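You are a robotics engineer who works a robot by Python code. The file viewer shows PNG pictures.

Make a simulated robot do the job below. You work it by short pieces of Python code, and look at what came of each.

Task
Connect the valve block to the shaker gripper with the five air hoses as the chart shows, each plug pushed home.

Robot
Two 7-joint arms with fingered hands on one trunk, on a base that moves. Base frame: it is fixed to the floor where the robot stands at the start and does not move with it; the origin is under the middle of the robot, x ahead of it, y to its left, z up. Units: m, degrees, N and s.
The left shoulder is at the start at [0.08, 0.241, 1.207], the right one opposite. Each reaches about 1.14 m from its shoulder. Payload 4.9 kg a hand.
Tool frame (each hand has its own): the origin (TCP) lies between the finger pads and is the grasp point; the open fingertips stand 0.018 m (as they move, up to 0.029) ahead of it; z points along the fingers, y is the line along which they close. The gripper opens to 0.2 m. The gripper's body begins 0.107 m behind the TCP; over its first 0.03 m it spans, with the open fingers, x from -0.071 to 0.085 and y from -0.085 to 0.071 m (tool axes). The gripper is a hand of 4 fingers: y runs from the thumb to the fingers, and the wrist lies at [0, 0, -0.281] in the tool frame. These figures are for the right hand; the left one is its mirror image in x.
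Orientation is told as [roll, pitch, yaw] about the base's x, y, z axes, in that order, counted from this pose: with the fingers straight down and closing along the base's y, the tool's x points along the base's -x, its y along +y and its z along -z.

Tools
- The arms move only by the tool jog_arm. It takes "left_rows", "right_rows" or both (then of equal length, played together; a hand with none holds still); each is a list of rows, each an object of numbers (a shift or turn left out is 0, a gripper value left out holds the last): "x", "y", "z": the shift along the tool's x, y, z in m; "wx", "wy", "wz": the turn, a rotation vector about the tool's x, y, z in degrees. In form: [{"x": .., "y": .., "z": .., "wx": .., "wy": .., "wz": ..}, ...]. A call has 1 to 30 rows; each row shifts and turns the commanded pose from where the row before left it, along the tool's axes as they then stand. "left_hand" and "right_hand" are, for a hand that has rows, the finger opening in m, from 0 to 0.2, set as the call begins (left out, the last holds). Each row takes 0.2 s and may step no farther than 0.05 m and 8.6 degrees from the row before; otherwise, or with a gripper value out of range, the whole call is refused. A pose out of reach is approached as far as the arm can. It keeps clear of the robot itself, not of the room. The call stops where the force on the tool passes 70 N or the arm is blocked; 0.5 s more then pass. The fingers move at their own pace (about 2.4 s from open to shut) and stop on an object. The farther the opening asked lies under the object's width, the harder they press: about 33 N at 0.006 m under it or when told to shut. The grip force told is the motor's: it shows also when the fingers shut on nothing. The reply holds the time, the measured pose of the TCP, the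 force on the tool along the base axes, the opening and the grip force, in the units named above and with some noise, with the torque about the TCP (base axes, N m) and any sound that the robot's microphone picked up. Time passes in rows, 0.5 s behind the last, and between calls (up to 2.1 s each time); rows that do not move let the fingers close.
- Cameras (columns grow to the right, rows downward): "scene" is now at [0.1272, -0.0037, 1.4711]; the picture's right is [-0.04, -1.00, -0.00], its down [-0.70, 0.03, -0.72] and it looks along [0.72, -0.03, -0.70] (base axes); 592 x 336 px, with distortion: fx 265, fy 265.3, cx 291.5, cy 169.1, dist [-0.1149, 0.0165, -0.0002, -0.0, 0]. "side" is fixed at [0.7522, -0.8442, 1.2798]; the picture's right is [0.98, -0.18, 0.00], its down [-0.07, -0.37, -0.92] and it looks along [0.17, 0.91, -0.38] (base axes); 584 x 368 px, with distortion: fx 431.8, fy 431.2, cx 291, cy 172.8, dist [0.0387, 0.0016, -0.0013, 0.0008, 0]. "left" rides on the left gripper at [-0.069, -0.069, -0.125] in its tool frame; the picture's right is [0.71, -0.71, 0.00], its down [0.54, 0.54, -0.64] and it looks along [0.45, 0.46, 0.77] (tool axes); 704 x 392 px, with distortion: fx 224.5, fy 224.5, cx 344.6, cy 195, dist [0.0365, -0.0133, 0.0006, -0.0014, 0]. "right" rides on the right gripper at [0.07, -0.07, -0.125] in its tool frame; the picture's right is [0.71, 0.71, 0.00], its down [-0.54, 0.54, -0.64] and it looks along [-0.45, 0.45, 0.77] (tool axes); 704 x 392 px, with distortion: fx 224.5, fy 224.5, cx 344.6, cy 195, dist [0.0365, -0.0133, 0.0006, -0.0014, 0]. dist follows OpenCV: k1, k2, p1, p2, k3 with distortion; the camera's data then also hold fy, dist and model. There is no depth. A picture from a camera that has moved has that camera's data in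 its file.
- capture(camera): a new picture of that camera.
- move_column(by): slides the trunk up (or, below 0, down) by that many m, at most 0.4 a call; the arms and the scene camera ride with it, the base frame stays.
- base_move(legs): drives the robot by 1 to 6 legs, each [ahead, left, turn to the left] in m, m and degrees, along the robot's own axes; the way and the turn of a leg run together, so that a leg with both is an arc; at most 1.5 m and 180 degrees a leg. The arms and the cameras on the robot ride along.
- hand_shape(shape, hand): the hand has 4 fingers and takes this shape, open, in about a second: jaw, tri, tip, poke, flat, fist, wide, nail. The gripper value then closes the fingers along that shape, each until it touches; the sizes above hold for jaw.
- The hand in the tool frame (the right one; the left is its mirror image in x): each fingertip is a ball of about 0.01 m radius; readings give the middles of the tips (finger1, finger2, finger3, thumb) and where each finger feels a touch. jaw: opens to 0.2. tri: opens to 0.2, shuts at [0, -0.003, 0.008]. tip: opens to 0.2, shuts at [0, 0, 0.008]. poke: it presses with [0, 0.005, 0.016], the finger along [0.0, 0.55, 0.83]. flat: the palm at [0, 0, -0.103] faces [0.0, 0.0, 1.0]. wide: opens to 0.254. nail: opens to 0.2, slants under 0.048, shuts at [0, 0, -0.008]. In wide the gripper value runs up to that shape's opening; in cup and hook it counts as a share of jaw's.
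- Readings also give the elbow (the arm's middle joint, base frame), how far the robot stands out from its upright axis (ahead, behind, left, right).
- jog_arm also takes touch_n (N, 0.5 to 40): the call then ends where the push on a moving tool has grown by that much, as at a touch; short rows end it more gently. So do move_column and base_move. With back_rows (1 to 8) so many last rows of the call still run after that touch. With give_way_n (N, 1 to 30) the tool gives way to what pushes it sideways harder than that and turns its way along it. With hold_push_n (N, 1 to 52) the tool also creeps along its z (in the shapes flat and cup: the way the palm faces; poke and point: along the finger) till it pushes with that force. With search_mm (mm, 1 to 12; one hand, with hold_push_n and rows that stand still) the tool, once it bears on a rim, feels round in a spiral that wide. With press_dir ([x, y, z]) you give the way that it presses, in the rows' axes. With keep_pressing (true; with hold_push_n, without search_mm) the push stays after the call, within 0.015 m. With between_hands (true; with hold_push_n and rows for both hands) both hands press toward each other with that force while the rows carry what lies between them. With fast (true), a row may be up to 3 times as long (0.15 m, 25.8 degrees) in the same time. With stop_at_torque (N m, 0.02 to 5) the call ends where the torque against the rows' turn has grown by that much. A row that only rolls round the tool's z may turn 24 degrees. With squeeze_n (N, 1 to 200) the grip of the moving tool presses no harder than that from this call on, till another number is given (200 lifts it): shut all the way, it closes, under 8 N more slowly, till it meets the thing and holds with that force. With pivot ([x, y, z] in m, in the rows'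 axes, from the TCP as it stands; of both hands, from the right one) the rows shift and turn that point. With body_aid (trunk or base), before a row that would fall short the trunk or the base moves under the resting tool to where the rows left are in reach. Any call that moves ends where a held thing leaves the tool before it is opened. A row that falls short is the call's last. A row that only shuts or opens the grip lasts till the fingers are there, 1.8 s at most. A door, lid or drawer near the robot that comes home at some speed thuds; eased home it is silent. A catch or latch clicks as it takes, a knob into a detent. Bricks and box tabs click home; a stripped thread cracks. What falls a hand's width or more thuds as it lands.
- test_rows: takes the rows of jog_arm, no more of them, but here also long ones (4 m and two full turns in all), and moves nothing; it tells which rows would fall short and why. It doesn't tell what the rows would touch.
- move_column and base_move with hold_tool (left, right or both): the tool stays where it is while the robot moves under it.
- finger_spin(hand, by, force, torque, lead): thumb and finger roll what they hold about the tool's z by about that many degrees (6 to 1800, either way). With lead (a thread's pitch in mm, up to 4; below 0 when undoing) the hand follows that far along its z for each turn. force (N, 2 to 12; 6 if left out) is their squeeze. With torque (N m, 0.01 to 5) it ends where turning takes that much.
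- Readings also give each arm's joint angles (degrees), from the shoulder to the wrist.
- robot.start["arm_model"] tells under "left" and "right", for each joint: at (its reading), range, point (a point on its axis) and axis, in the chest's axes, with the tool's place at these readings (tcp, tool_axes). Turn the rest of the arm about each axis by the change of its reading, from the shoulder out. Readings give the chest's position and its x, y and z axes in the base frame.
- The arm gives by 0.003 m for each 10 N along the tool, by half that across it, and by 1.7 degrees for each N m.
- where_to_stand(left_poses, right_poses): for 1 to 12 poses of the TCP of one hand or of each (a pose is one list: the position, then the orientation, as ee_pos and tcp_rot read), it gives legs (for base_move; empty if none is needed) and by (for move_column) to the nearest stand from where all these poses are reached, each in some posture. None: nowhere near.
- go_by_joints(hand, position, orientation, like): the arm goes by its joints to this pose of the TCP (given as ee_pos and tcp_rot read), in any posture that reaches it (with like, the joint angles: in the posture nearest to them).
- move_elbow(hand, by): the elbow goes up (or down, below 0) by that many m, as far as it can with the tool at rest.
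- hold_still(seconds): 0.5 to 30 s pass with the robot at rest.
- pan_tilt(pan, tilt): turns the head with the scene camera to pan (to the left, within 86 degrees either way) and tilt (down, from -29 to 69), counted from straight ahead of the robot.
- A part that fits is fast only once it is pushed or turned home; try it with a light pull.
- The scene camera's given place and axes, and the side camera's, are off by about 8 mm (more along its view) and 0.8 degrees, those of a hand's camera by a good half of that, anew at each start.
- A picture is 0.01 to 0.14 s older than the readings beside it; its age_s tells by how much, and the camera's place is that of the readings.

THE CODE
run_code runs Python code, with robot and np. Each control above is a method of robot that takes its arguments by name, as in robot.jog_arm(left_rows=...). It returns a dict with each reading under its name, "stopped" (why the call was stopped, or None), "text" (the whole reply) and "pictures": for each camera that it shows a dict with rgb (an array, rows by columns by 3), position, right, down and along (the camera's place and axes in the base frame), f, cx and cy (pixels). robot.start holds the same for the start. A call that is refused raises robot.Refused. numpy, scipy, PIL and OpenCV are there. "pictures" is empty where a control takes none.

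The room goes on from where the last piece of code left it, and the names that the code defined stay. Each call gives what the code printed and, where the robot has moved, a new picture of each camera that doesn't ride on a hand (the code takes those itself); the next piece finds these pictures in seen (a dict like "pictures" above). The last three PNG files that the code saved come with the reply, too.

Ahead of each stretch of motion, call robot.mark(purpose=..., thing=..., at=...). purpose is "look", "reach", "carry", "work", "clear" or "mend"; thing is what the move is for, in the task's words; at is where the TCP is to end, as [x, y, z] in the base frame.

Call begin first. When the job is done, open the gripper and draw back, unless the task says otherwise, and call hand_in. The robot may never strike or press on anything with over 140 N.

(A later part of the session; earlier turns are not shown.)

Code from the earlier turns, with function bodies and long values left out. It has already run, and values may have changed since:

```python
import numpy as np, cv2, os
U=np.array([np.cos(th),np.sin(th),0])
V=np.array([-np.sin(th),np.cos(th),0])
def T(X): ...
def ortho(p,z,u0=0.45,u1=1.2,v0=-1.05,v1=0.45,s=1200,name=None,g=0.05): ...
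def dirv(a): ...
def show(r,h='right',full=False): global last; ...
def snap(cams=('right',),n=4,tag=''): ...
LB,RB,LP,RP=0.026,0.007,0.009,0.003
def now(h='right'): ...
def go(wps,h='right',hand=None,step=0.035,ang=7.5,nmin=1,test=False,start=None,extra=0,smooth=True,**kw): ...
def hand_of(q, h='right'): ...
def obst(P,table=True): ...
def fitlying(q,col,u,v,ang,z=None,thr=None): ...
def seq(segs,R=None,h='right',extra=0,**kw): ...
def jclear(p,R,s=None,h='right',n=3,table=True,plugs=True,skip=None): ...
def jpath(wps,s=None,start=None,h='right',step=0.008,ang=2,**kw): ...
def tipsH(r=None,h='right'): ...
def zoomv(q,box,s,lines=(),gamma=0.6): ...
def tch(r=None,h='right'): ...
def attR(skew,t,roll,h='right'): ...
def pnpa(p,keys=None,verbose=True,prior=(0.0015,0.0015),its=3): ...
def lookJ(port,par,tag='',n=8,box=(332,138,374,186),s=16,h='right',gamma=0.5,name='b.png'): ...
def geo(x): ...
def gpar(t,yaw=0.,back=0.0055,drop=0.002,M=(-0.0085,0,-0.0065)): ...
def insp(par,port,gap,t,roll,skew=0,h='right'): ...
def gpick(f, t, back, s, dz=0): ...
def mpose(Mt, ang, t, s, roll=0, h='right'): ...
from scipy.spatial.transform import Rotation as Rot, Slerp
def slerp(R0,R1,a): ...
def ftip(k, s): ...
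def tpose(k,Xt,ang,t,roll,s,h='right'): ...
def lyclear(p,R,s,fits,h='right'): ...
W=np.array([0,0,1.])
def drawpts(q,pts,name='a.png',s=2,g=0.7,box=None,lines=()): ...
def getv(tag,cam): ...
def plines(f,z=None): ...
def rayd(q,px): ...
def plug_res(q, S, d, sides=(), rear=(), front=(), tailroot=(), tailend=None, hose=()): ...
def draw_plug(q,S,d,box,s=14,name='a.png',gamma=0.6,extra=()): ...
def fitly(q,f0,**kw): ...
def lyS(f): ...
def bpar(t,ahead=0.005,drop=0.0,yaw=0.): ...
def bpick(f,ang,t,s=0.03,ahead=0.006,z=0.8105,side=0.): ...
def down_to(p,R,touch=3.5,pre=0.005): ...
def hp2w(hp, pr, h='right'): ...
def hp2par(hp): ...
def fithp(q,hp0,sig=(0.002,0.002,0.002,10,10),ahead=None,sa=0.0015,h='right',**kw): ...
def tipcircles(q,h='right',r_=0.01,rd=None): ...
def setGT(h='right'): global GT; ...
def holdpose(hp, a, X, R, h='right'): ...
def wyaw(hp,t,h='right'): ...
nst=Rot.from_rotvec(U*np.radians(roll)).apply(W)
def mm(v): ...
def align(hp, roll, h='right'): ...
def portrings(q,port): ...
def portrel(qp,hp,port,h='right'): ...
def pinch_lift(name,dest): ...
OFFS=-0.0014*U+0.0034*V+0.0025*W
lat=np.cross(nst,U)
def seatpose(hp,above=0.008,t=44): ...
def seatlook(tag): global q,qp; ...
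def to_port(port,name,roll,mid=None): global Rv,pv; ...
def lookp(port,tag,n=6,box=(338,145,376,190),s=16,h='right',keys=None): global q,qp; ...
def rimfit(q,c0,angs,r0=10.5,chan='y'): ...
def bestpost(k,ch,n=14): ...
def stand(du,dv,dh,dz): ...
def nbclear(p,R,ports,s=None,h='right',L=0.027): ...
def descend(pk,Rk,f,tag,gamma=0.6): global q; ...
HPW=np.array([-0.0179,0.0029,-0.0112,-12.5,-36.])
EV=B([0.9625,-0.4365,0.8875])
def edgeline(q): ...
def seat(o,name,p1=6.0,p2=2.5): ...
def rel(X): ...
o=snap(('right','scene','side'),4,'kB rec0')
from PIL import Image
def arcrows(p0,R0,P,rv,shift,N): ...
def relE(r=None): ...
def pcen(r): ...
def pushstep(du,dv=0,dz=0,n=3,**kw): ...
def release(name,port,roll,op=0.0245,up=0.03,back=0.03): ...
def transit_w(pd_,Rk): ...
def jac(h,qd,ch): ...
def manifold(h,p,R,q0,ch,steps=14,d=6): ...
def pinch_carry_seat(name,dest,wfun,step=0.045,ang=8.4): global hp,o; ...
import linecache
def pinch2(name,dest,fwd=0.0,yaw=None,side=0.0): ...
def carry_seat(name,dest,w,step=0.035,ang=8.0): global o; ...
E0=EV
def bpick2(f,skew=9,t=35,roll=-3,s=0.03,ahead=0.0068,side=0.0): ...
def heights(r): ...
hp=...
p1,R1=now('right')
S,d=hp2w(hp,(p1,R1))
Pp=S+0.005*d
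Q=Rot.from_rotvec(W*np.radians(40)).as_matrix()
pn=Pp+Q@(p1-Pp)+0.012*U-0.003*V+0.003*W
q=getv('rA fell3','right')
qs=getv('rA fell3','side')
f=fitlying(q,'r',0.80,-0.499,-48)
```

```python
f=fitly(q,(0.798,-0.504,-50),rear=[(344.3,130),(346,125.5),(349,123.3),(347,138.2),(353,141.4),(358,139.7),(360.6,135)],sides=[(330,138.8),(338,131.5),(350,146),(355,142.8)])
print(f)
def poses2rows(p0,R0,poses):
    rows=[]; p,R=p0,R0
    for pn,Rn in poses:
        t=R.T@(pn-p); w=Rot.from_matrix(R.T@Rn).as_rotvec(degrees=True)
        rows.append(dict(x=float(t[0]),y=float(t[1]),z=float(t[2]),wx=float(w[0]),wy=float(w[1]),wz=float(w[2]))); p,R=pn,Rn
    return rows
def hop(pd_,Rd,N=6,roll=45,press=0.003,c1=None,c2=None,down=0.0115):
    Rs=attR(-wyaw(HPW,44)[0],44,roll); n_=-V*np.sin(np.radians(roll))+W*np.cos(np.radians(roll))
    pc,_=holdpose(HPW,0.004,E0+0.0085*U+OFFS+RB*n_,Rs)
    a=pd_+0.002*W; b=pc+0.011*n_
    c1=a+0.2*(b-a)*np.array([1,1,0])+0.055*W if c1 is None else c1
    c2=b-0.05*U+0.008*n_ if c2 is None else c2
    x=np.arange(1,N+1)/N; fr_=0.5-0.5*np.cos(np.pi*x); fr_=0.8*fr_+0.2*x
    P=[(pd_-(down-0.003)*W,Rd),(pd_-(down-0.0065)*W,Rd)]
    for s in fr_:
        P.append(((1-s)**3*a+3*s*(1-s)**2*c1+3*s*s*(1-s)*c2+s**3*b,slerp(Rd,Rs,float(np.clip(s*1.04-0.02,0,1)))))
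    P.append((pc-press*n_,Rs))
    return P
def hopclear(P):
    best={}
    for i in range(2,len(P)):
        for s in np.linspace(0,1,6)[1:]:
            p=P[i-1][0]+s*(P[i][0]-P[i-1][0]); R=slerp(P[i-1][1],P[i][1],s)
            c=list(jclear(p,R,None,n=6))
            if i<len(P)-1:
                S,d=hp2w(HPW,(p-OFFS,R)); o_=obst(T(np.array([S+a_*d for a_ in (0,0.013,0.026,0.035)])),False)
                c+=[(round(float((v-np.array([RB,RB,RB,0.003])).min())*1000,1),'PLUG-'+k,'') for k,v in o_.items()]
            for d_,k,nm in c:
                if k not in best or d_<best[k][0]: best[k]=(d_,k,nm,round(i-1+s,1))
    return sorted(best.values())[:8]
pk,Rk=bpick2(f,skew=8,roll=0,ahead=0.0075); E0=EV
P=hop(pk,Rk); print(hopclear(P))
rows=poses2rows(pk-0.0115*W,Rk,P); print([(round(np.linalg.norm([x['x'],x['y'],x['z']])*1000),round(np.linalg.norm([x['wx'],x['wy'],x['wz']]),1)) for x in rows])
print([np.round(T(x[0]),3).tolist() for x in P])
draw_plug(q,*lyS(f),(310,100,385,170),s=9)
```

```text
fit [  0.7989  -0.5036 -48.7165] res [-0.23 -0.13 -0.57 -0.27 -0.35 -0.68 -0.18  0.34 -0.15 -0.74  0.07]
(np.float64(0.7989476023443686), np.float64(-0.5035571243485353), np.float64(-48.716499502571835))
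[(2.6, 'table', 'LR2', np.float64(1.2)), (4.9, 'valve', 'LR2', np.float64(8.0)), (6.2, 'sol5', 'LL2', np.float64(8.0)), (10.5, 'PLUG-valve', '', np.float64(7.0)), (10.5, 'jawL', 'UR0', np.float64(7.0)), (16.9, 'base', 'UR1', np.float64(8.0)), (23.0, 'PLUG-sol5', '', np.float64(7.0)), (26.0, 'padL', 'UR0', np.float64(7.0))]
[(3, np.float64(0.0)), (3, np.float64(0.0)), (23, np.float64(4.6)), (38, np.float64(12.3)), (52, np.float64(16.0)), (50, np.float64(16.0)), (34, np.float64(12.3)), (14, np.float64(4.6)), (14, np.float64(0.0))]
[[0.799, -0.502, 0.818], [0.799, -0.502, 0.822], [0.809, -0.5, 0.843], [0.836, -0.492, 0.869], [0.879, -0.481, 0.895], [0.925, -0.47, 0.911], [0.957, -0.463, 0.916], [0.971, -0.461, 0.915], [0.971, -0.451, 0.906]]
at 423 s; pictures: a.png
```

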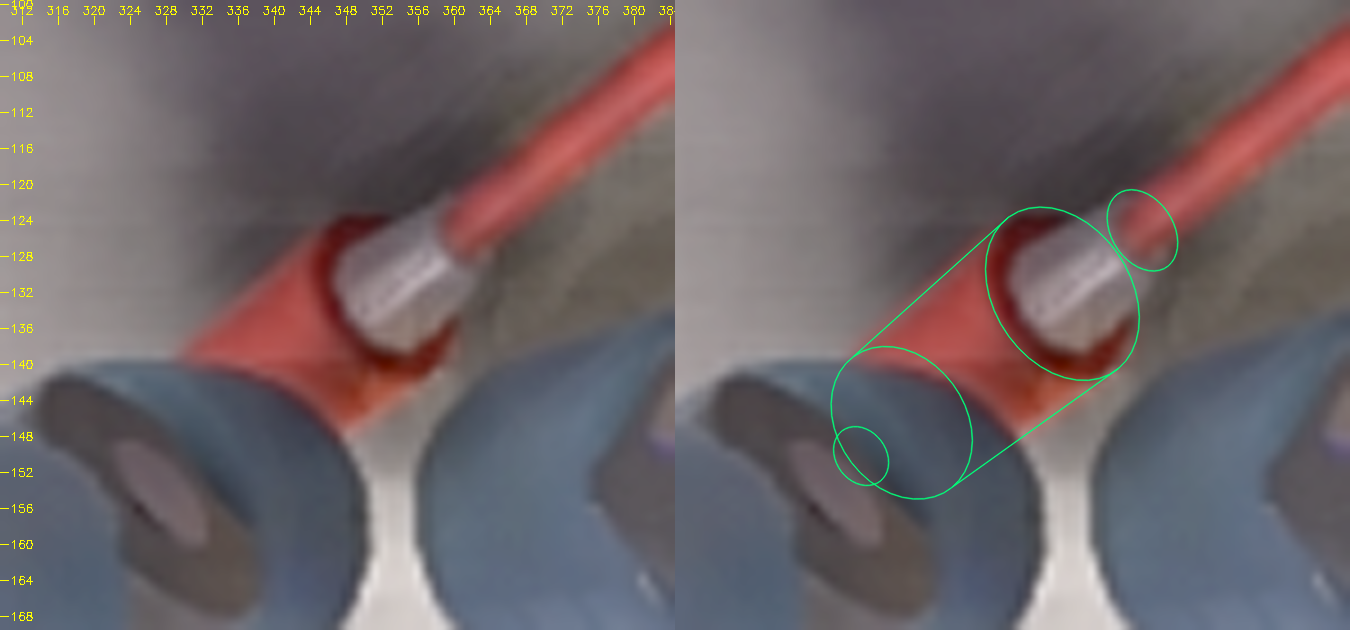

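```python
for t_ in ('seat pre','seat 1','seat 2','y seat pre','y seat 2'):
    x=getv(t_,'right'); rd=x['read']; p_,R_=hand_of(x,'right')
    S,d=hp2w(HPW,(p_,R_)); Pn=S+0.004*d-OFFS-EV
    xp=pnpa(x,verbose=False)[0]; S2,d2=hp2w(HPW,hand_of(xp,'right')); P2=S2+0.004*d2-EV
    print(t_,np.round(T(p_),4),rd['right_tcp_rot'],'ee u,n,lat',np.round([Pn@U*1000,(Pn@nst-RB)*1000,Pn@lat*1000],1),'vision',np.round([P2@U*1000,(P2@nst-RB)*1000,P2@lat*1000],1),'Fn %.1f'%np.dot(rd['right_force'],nst))
for t_ in ('rA fell','rA fell2','rA fell3'):
    x=getv(t_,'right')
    try:
        xp=pnpa(x,keys=['V3','V4','V5'],verbose=True)[0]; print(t_,np.round(np.array(mm(hand_of(x,'right')[0]-hand_of(xp,'right')[0]),float),1))
    except Exception as e_: print(t_,e_)
print(mm(OFFS))
```

```text
seat pre [ 0.9688 -0.4624  0.9169] [65.7, 3.7, -21.6] ee u,n,lat [ 6.1 12.7  0.1] vision [ 5.5 12.3 -0.9] Fn 0.3
seat 1 [ 0.9731 -0.4519  0.9049] [65.8, 3.7, -21.7] ee u,n,lat [10.5 -3.2 -1. ] vision [ 9.2 -2.8 -0.6] Fn 5.7
seat 2 [ 0.9735 -0.4476  0.9023] [66.0, 3.7, -21.7] ee u,n,lat [10.9 -8.   0.3] vision [10.1 -8.3  1.6] Fn 10.2
y seat pre [ 0.9713 -0.4568  0.9116] [65.0, 4.3, -22.9] ee u,n,lat [8.8 5.  0.3] vision [6.5 6.6 0. ] Fn 0.1
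y seat 2 [ 0.9746 -0.4466  0.8983] [65.0, 4.3, -22.9] ee u,n,lat [ 12.1 -11.6  -1.9] vision [ 10.8 -10.4  -1.2] Fn 1.3
arcs {'V3': 48, 'V4': 48, 'V5': 48} shift [ 2.2  2.4 -3.1] [-0.01 -0.   -0.09] rms mm 0.09 radii 9.14 4.97
rA fell [0.1 2.5 0.3]
arcs {'V3': 48, 'V4': 48, 'V5': 48} shift [ 2.9  2.  -3. ] [-0.05  0.   -0.18] rms mm 0.06 radii 9.13 5.04
rA fell2 [-0.4  2.4 -0.4]
no arcs
rA fell3 [-0.   4.8 -3.6]
(np.float64(-1.4), np.float64(3.4), np.float64(2.5))
at 423 s; pictures: none, as the robot has not moved
```

```python
robot.mark(purpose='mend',thing='dropped red hose plug',at=pk.tolist())
r=go([(pk+0.016*W,Rk)],hand=0.03,step=0.006,ang=5)
snap(['right'],3,'rA over5'); q=getv('rA over5','right')
f=fitlying(q,'r',*f); print(f)
pk,Rk=bpick2(f,skew=8.5,roll=0,ahead=0.0078)
descend(pk,Rk,f,'rA down5')
```

```text
t 424.2 stop None | T [ 0.7984 -0.5024  0.8403] rpy [26.3, -23.9, -63.3] F [ 0.6 -0.3 -0.8] M [-0.01 -0.    0.01] open 0.0309 grip 0.2 q [80.2, -17.4, -88.8, 97.2, -43.8, -72.9, 5.4] elb [ 0.26 -0.46  1.06] {"right joints allow a turn about the tool's z of": [210.0, -190.0]}
 settled [ 0.7998 -0.5026  0.8415] err [ 1.3 -0.4 -1.3] [ 0.02  0.05 -0.39]
(np.float64(0.798420519156003), np.float64(-0.5037884118313476), np.float64(-49.80154076017055))
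t 425.3 stop None | T [ 0.7974 -0.5028  0.8326] rpy [26.4, -23.9, -63.4] F [-0.1 -0.  -0.2] M [-0.    0.01  0.02] open 0.0309 grip 0.1 q [79.0, -17.1, -87.9, 96.6, -43.7, -72.4, 6.1] elb [ 0.26 -0.46  1.06] {"right joints allow a turn about the tool's z of": [210.0, -190.0]}
 settled [ 0.7971 -0.501   0.8356] err [-1.2  1.6  1.3] [0.03 0.05 0.37]
t 426.9 T [ 0.7989 -0.5023  0.8283] [26.2, -23.8, -63.2] F [ 0.  -0.6  2.6] M [ 0.01  0.05 -0.01] open 0.0287 grip 0.0 stop stopped in row 5 (right hand): the force on the tool changed by as much as was asked; the commanded pose now lies on the row's line, as far along as the tool got heard None
   touch [None, None, None, [6.2, -25.5, 19.7]] tips [[23.3, -0.2, 8.4], [0.5, 23.5, 8.0], [-25.1, 0.6, 7.8], [-0.4, -23.9, 8.5]]
[[-16.6, 16.3, -8.4], [16.3, 17.0, -8.0], [18.2, -17.3, -7.8], [-16.6, -17.2, -8.5]] [None, None, None, [-22.4, -13.6, -19.7]]
at 427 s; pictures: scene, side, a.png
```

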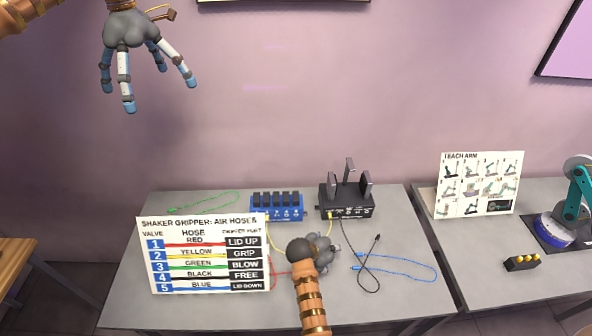

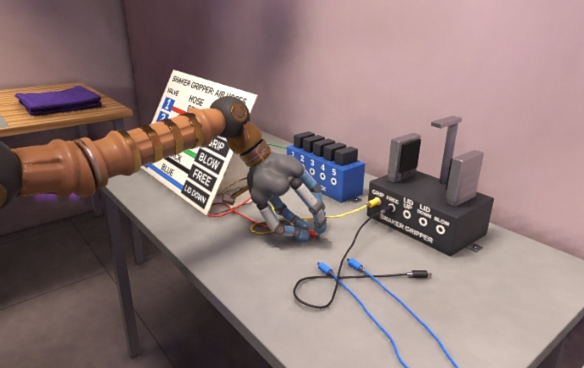

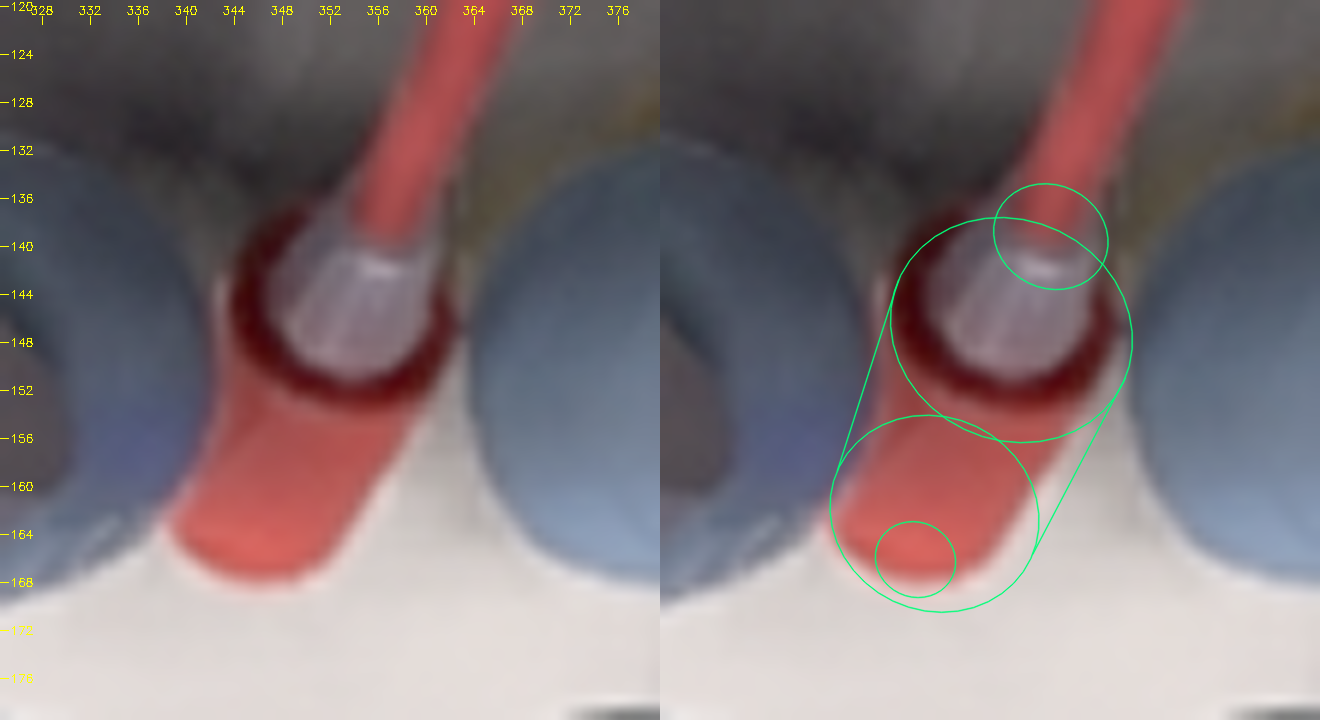

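```python
def pinch_hop(name,dest,**kw):
    global hp,o
    pd_,Rd=now('right'); hp=HPW.copy()
    P=hop(pd_,Rd,**kw); rows=poses2rows(pd_-0.0115*W,Rd,P)
    r=seq([((0,0,-6.5),1),((0,0,-5),1)],right_hand=0.016,squeeze_n=18,extra=4)
    tp=np.array(r['right_fingertips']); print(np.round(tipsH(),1).tolist(),tch(),'pair %.1f'%(1000*np.linalg.norm(tp[0]-tp[3])))
    if r['right_gripper_force']<3 or r['stopped']: print('NO PINCH'); return None
    robot.mark(purpose='carry',thing=name+' hose plug to '+dest+', by way of the block edge',at=P[-1][0].tolist())
    r=robot.jog_arm(right_rows=rows,fast=True); show(r,'right')
    print(np.round(tipsH(),1).tolist(),tch(),'Fn %.1f'%np.dot(r['right_force'],nst))
    o=seatlook(name+' hop')
    return r
r=pinch_hop('red','the LID UP port')
```

```text
t 428.2 T [ 0.7985 -0.5017  0.8201] [26.4, -23.9, -63.3] F [-2.9 -0.8 11.4] M [ 0.01  0.08 -0.01] open 0.0222 grip 4.4 stop None heard None
   touch [[14.3, -0.4, 7.3], None, None, [5.2, -11.0, 11.2]] tips [[17.7, 6.5, 6.0], [-0.4, 12.3, 4.2], [-12.8, -0.1, 3.7], [0.1, -14.3, 4.8]]
[[-7.9, 17.1, -6.0], [9.0, 8.4, -4.2], [9.0, -9.1, -3.7], [-10.2, -10.0, -4.8]] [[-10.4, 9.8, -7.3], None, None, [-11.5, -4.1, -11.2]] pair 27.3
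t 429.8 stop stopped in row 6 (right hand): the held thing left the tool; the commanded pose is now the measured one | T [ 0.8531 -0.4889  0.8796] rpy [37.4, -10.8, -51.2] F [-0.3 -0.4  0.8] M [ 0.    0.04 -0.01] open 0.0176 grip 17.4 q [72.5, -10.4, -78.7, 104.6, -15.5, -63.6, -9.3] elb [ 0.26 -0.52  1.05] {"right joints allow a turn about the tool's z of": [250.0, -170.0], 'stopped in row 6 (right hand)': 'the held thing left the tool; the commanded pose is now the measured one'}
[[-8.1, 7.6, -3.8], [6.4, 5.8, -4.3], [7.8, -9.3, -3.0], [-8.5, -9.3, -3.7]] [] Fn 0.8
arcs {'V3': 48, 'V4': 48, 'G3': 47} shift [ 1.7  2.7 -2.8] [0.08 0.   0.08] rms mm 0.09 radii 9.16 4.91
pinch u 0.8517 above 0.0065 lateral -0.0516
at 430 s; pictures: scene, side, a.png
```

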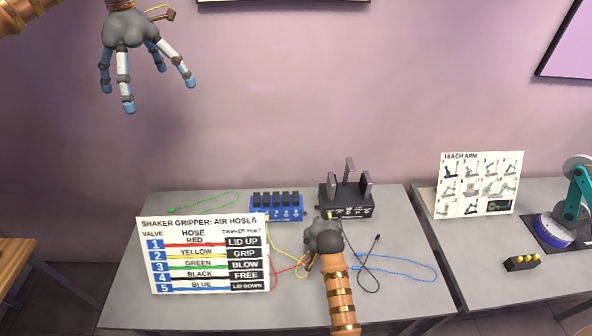

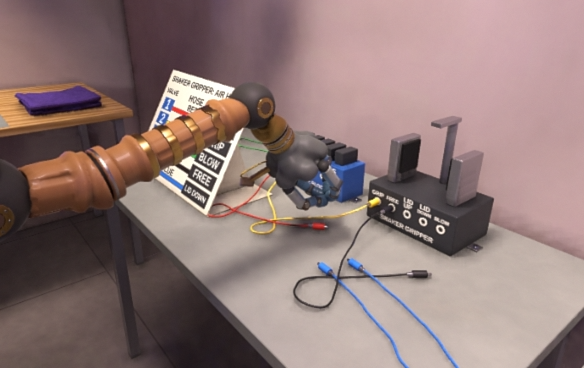

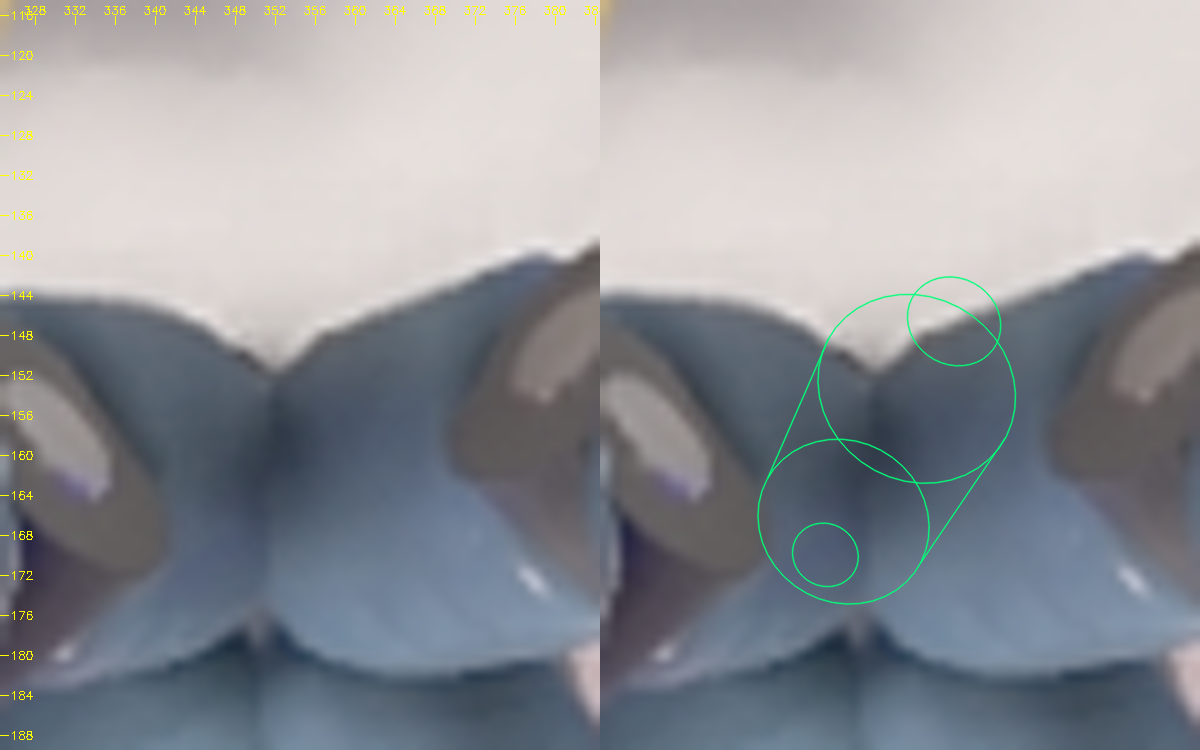

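```python
snap(('right','side','scene'),6,'rA fell4'); q=getv('rA fell4','right'); qs=getv('rA fell4','side'); qc=getv('rA fell4','scene')
Image.fromarray(zoomv(qs,(195,160,345,260),9,gamma=0.8)).save('a.png')
Image.fromarray(q['rgb'].astype(np.uint8)).resize((1408,784),Image.LANCZOS).save('b.png')
ortho(qs,0.802,0.62,0.95,-0.62,-0.20,2600,'c.png')
```

```text
at 430 s; pictures: a.png, b.png, c.png
```

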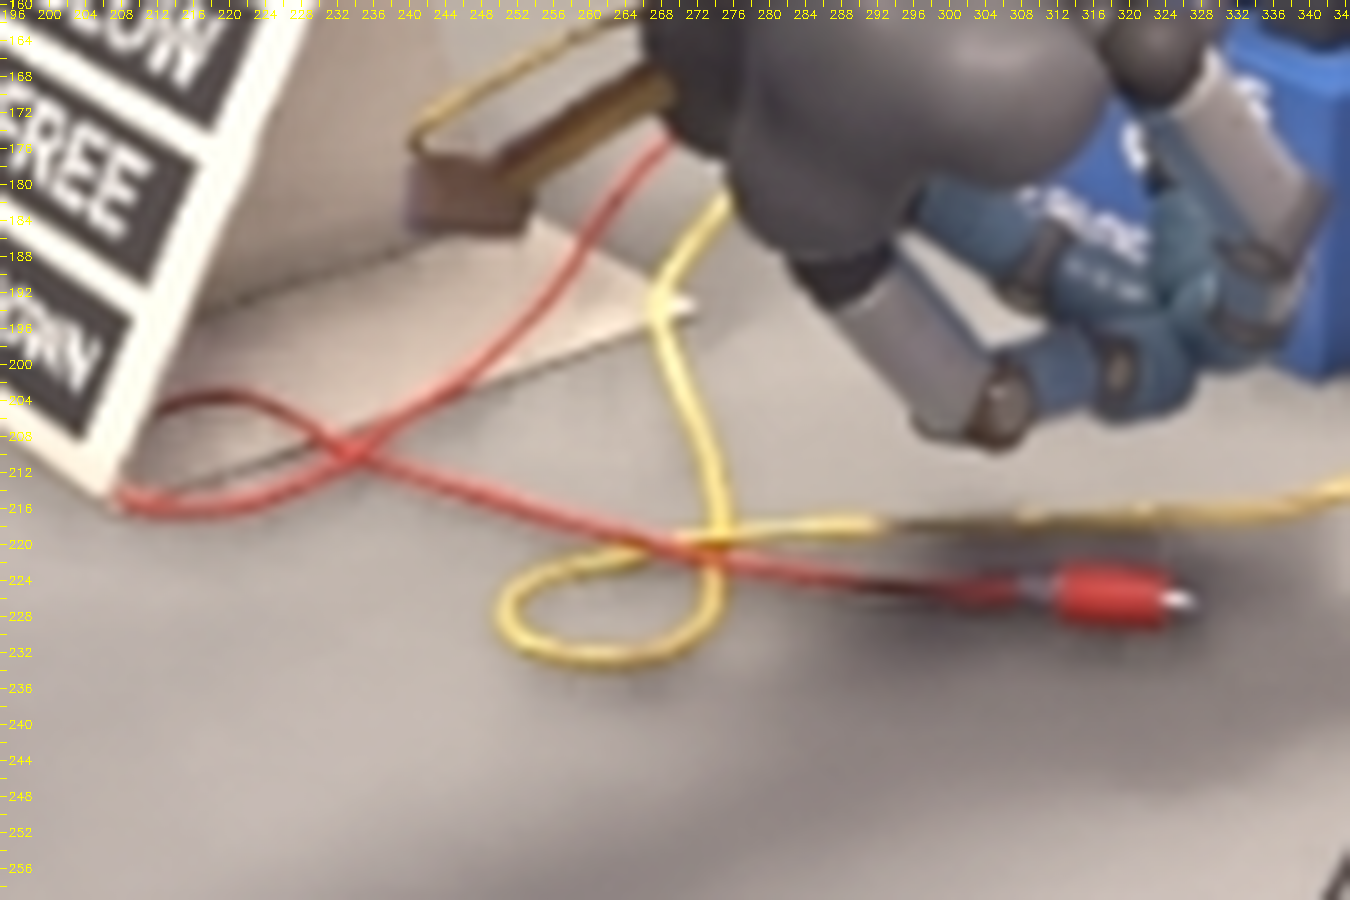

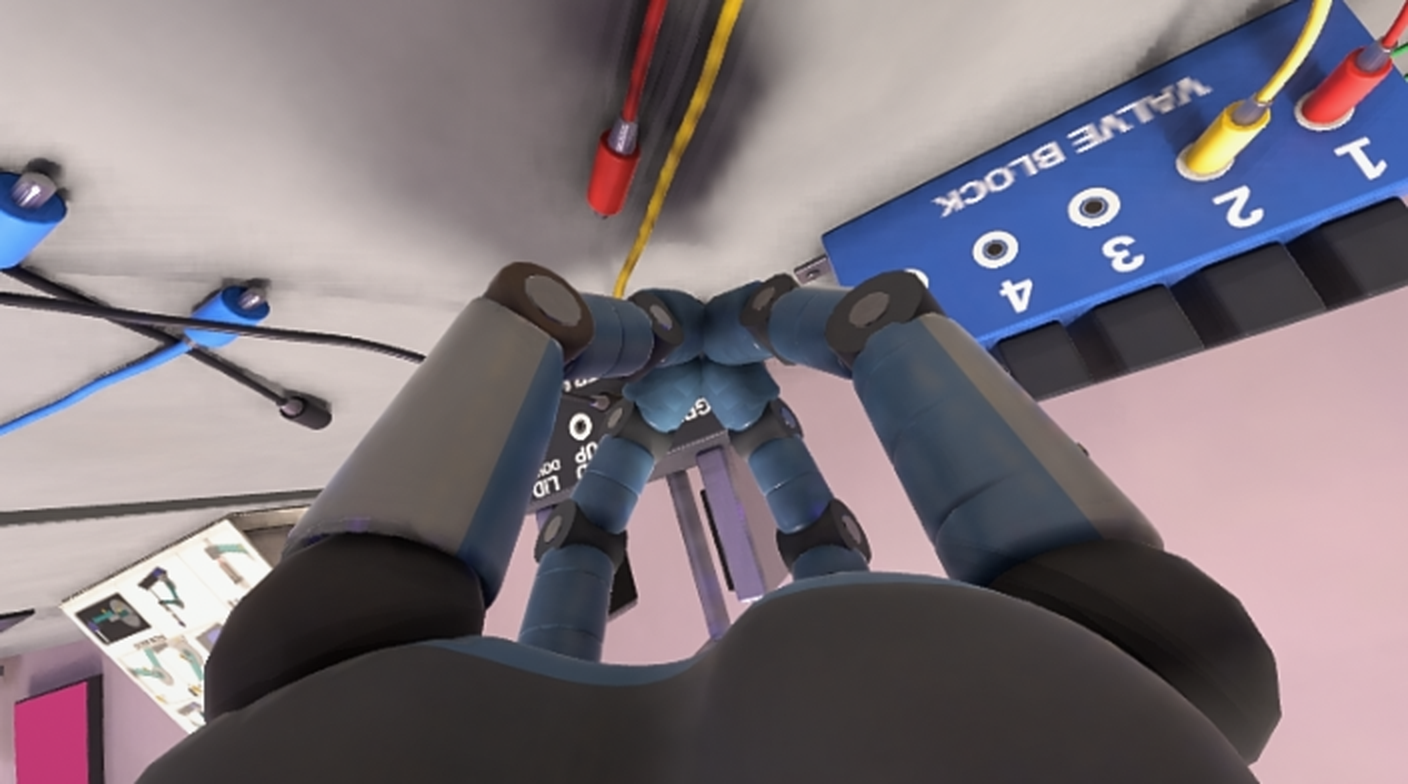

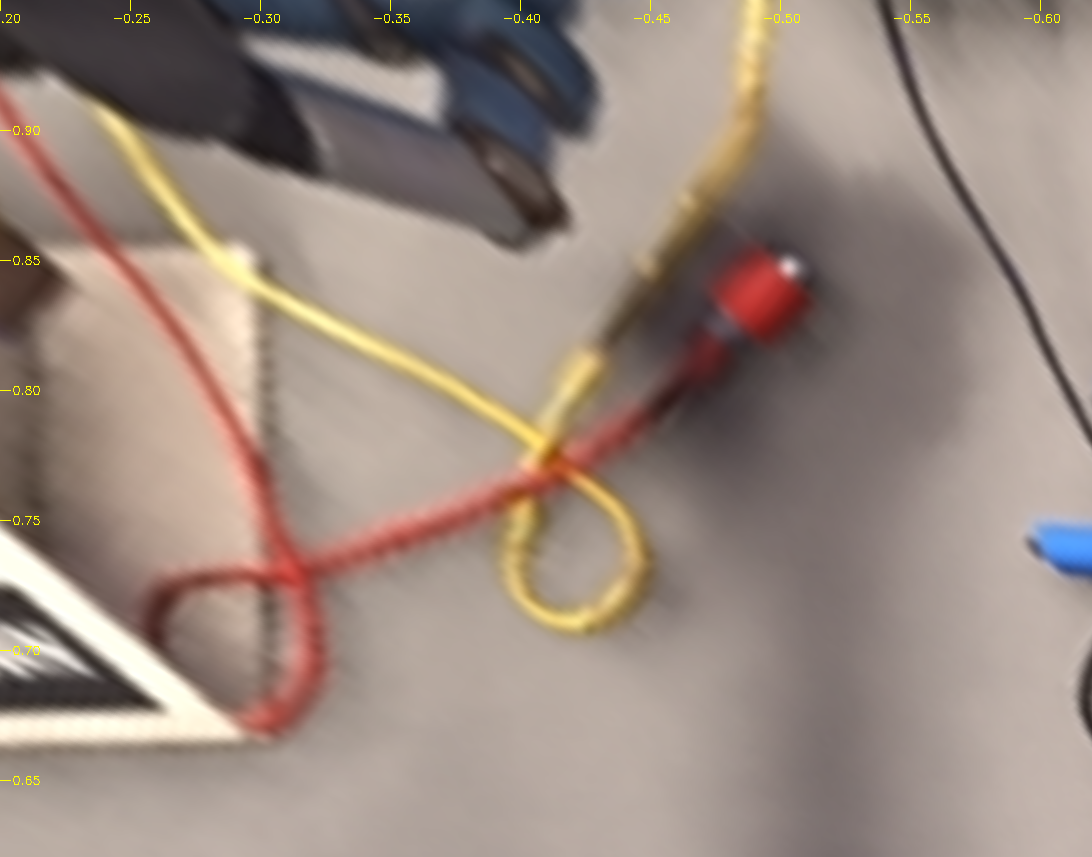

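```python
qp=pnpa(q,keys=['V3','V4'])[0]
f=fitlying(q,'r',0.836,-0.493,-38); print(f,fitlying(qp,'r',0.836,-0.493,-38),fitlying(qs,'r',0.836,-0.493,-38))
ortho(qp,0.8005,0.76,0.92,-0.56,-0.40,5000,'a.png',g=0.02)
ortho(qs,0.8005,0.76,0.92,-0.56,-0.40,5000,'b.png',g=0.02)
```

```text
arcs {'V3': 48, 'V4': 48} shift [ 1.2  2.7 -2.5] [ 0.02 -0.01  0.  ] rms mm 0.08 radii 9.17 4.98
(np.float64(0.8349774102892845), np.float64(-0.49425103371728274), np.float64(-47.78569120913121)) (np.float64(0.8339076864931134), np.float64(-0.4970310381392645), np.float64(-47.69955691985137)) (np.float64(0.8321983354534216), np.float64(-0.4964103732628551), np.float64(-35.12051786028093))
at 430 s; pictures: a.png, b.png
```

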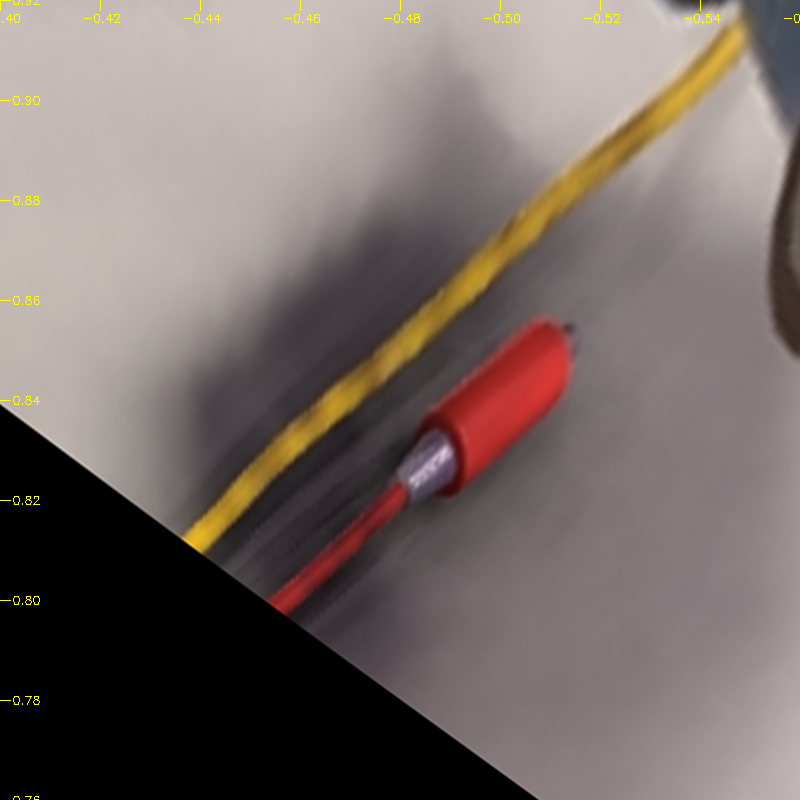

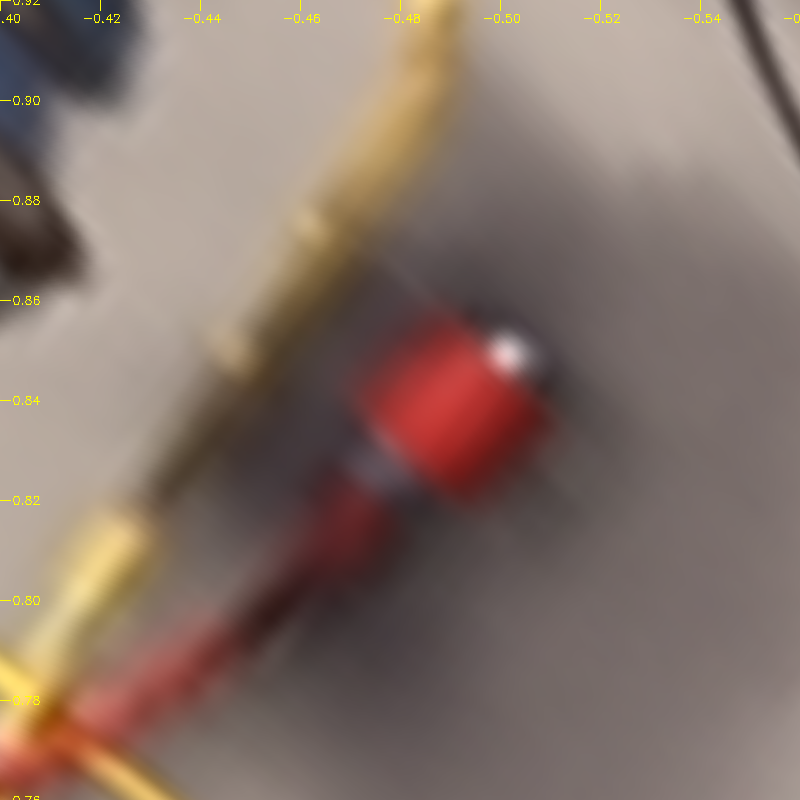

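```python
pk,Rk=bpick2(f,skew=-1,roll=0,s=0.028,ahead=0.007)
robot.mark(purpose='mend',thing='dropped red hose plug',at=pk.tolist())
w=[(pk+0.03*W-0.004*dirv(f[2]+90),slerp(now('right')[1],Rk,0.8)),(pk+0.017*W-0.002*dirv(f[2]+90),Rk)]
print(jpath(w,0.028))
r=go(w,hand=0.028,step=0.02,ang=7)
snap(['right'],3,'rA over6'); q=getv('rA over6','right')
f=fitlying(q,'r',*f); print(f)
pk,Rk=bpick2(f,skew=-1,roll=0,s=0.028,ahead=0.007)
descend(pk,Rk,f,'rA down6')
Image.fromarray(zoomv(q,(270,80,440,200),6)).save('b.png')
```

```text
[(10.2, 'table', 'LL2', 1.0), (52.1, 'chart', 'wristball', 1.0), (61.8, 'plugG1', 'UL2', 1.0), (77.7, 'base', 'UL2', 0.07), (80.2, 'valve', 'UL2', 0.07)]
t 431.5 stop None | T [ 0.8319 -0.4952  0.8427] rpy [26.6, -24.0, -71.2] F [ 0.5 -0.3  0.2] M [-0.    0.01 -0.03] open 0.0276 grip 0.1 q [96.5, -25.3, -98.7, 89.2, -53.1, -71.0, 10.0] elb [ 0.31 -0.41  1.09] {"right joints allow a turn about the tool's z of": [180.0, -190.0]}
 settled [ 0.8318 -0.495   0.8427] err [-0.4 -0.7 -0.6] [-0.03 -0.1  -0.2 ]
(np.float64(0.8332706967329223), np.float64(-0.4937382518704732), np.float64(-48.666820969382215))
t 432.2 stop None | T [ 0.8335 -0.4924  0.8349] rpy [26.4, -24.1, -71.8] F [-0.2  0.1  0.5] M [-0.04 -0.   -0.02] open 0.0276 grip 0.1 q [97.1, -25.7, -98.8, 87.6, -54.0, -70.2, 11.3] elb [ 0.31 -0.41  1.09] {"right joints allow a turn about the tool's z of": [170.0, -190.0]}
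 settled [ 0.8314 -0.4936  0.8363] err [-0.6 -1.1  2.5] [-0.14 -0.19  0.14]
t 433.7 T [ 0.8338 -0.492   0.8283] [26.6, -24.0, -71.8] F [0.4 0.6 1.1] M [ 0.02 -0.03 -0.02] open 0.0279 grip 0.1 stop stopped in row 5 (right hand): the force on the tool changed by as much as was asked; the commanded pose now lies on the row's line, as far along as the tool got heard None
   touch [] tips [[22.7, -0.3, 7.1], [-0.8, 24.1, 8.3], [-22.7, -0.1, 7.6], [-0.1, -23.8, 8.1]]
[[-16.3, 15.8, -7.1], [17.6, 16.5, -8.3], [16.0, -16.1, -7.6], [-16.8, -16.9, -8.1]] []
at 434 s; pictures: scene, side, a.png, b.png
```

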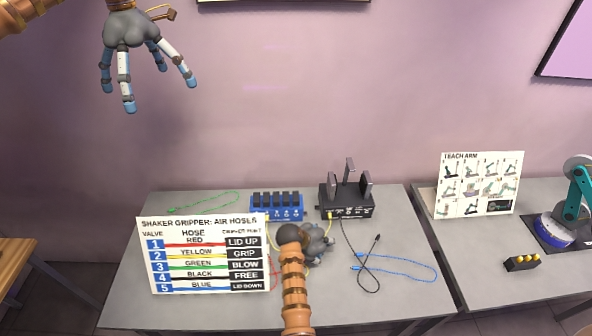

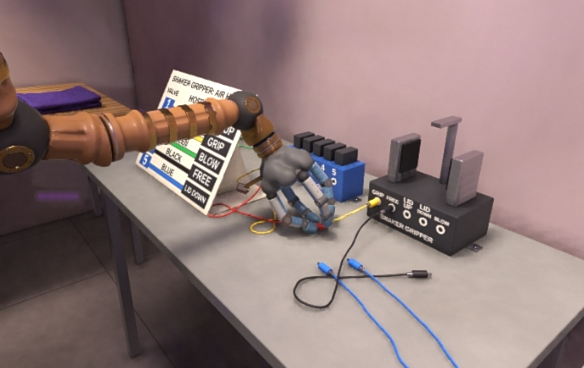

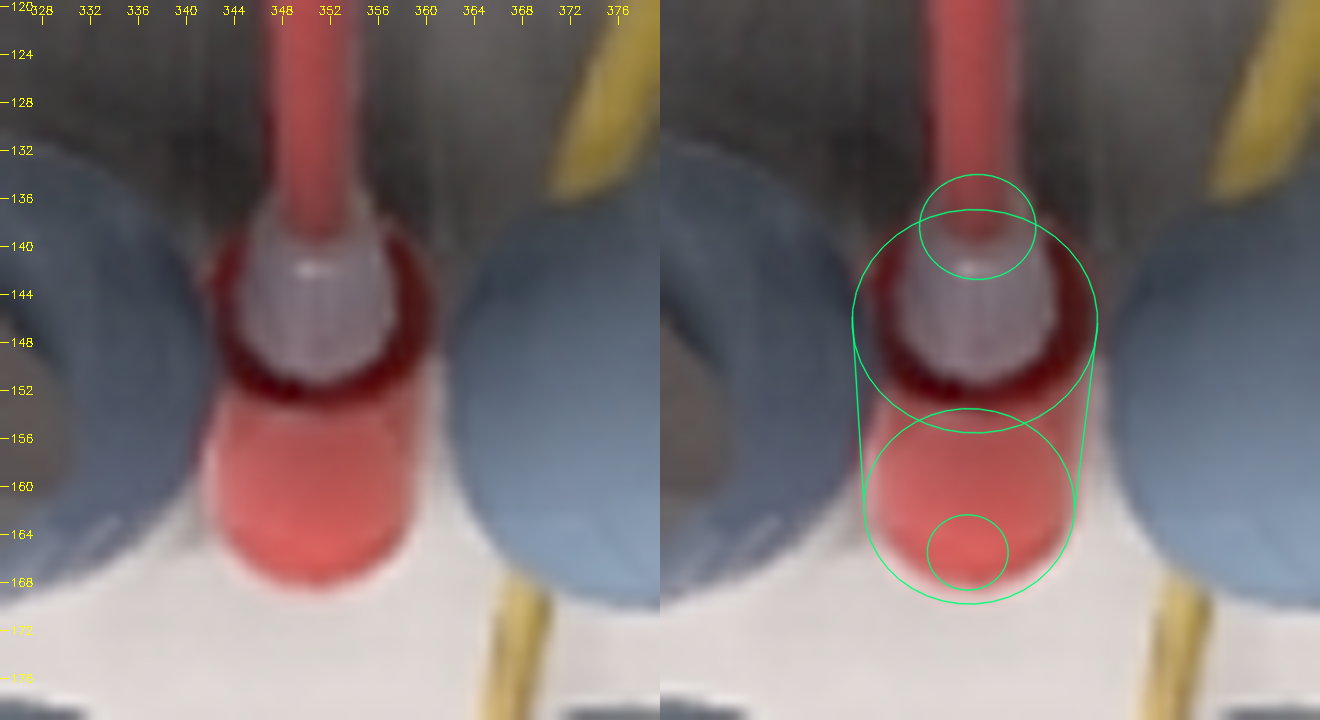

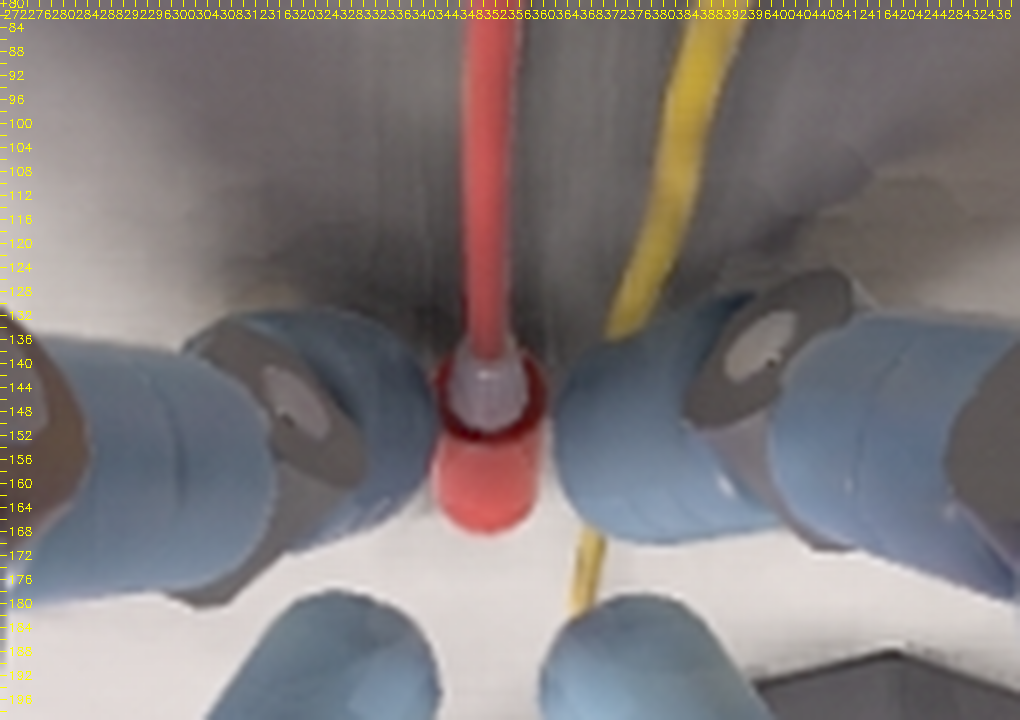

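```python
pd_,Rd=now('right')
r=seq([((0,0,-6),1),((0,0,-4.5),1)],right_hand=0.016,squeeze_n=18,extra=4)
tp=np.array(r['right_fingertips']); print(np.round(tipsH(),1).tolist(),tch(),'pair %.1f'%(1000*np.linalg.norm(tp[0]-tp[3])))
snap(['right'],1,'rA p9')
robot.mark(purpose='carry',thing='red hose plug to the LID UP port',at=(pd_+0.012*U-0.028*V).tolist())
r=seq([((0,0,6),3),((0,-2,6),2),((14,-26,0),6,(0,0,28))])
tp=np.array(r['right_fingertips']); print(np.round(tipsH(),1).tolist(),tch(),'pair %.1f'%(1000*np.linalg.norm(tp[0]-tp[3])))
snap(['right'],2,'rA l9')
Image.fromarray(np.hstack([zoomv(getv(t_,'right'),(320,115,390,185),10) for t_ in ('rA p9','rA l9')])).save('a.png')
```

```text
t 435.4 T [ 0.8334 -0.4889  0.8218] [26.6, -24.0, -71.7] F [-2.1  0.6 10.1] M [0.03 0.05 0.01] open 0.019 grip 8.8 stop None heard None
   touch [[13.6, 1.0, 8.0], None, None, [4.7, -10.0, 10.5]] tips [[15.5, 6.6, 4.1], [0.1, 12.1, 3.9], [-11.9, 0.1, 4.2], [-0.9, -14.1, 4.9]]
[[-6.3, 15.6, -4.1], [8.5, 8.6, -3.9], [8.5, -8.3, -4.2], [-9.3, -10.6, -4.9]] [[-8.9, 10.3, -8.0], None, None, [-10.4, -3.7, -10.5]] pair 26.4
t 438.1 T [ 0.8533 -0.5157  0.8309] [26.2, -24.1, -43.8] F [-0.9 -0.3  2.5] M [ 0.02  0.02 -0.01] open 0.0154 grip 0.2 stop None heard None
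   touch [[16.4, -7.1, 11.0], None, None, [5.5, -13.8, 15.2]] tips [[17.4, 1.2, 8.7], [-0.2, 16.4, 6.0], [-16.1, -0.7, 6.5], [-0.7, -15.2, 6.9]]
[[-11.5, 13.2, -8.7], [11.7, 11.5, -6.0], [10.9, -11.9, -6.5], [-10.3, -11.2, -6.9]] [[-16.6, 6.6, -11.0], None, None, [-13.6, -5.9, -15.2]] pair 24.5
at 438 s; pictures: scene, side, a.png
```

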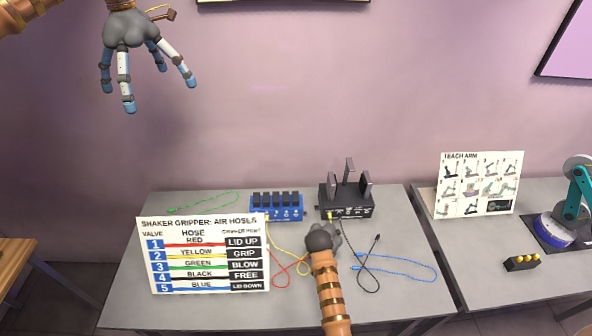

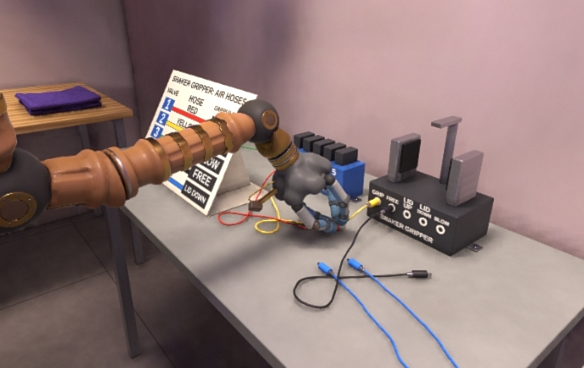

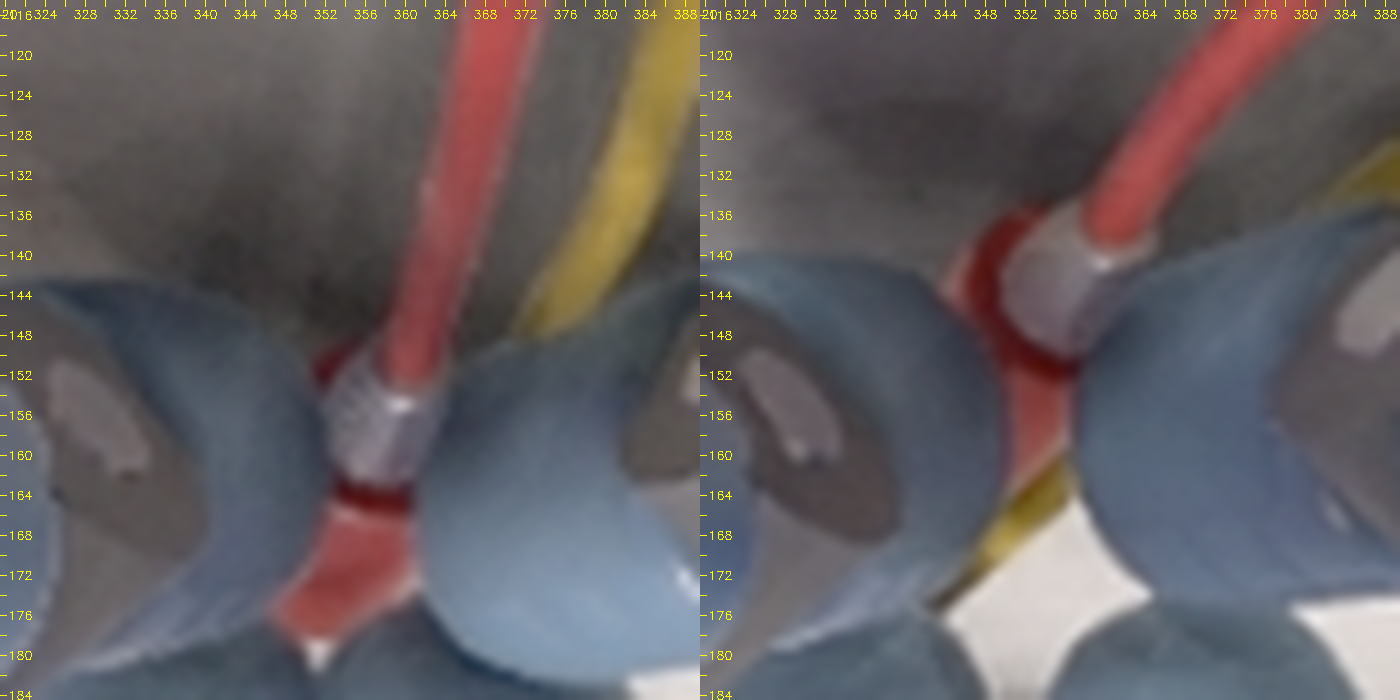

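```python
snap(('right','side'),5,'rA sad'); q=getv('rA sad','right'); qs=getv('rA sad','side')
Image.fromarray(zoomv(qs,(270,180,390,260),10,gamma=0.8)).save('a.png')
Image.fromarray(zoomv(q,(270,60,450,220),6)).save('b.png')
for t_ in ('red down6','y down','kB down','rA down','rA down3','rB down3'):
    R_=hand_of(getv(t_,'right'),'right')[1]; z_=T(R_[:,2]); print(t_,'tilt %.1f yaw %.1f'%(np.degrees(np.arccos(-z_[2])),np.degrees(np.arctan2(z_[1],z_[0]))))
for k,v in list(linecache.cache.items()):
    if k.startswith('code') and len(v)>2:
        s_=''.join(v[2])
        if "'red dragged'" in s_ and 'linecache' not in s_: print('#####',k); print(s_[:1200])
```

```text
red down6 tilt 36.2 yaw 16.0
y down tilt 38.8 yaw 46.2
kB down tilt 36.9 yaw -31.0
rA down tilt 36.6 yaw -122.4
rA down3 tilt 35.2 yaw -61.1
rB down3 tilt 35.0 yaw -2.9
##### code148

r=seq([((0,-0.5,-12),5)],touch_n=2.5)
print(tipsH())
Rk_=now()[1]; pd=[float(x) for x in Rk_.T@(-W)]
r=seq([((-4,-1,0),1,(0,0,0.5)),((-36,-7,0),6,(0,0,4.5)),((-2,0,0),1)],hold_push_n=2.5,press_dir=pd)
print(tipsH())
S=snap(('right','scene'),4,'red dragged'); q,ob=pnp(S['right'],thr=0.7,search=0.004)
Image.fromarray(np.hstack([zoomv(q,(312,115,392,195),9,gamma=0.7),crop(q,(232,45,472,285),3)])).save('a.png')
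at 438 s; pictures: a.png, b.png
```

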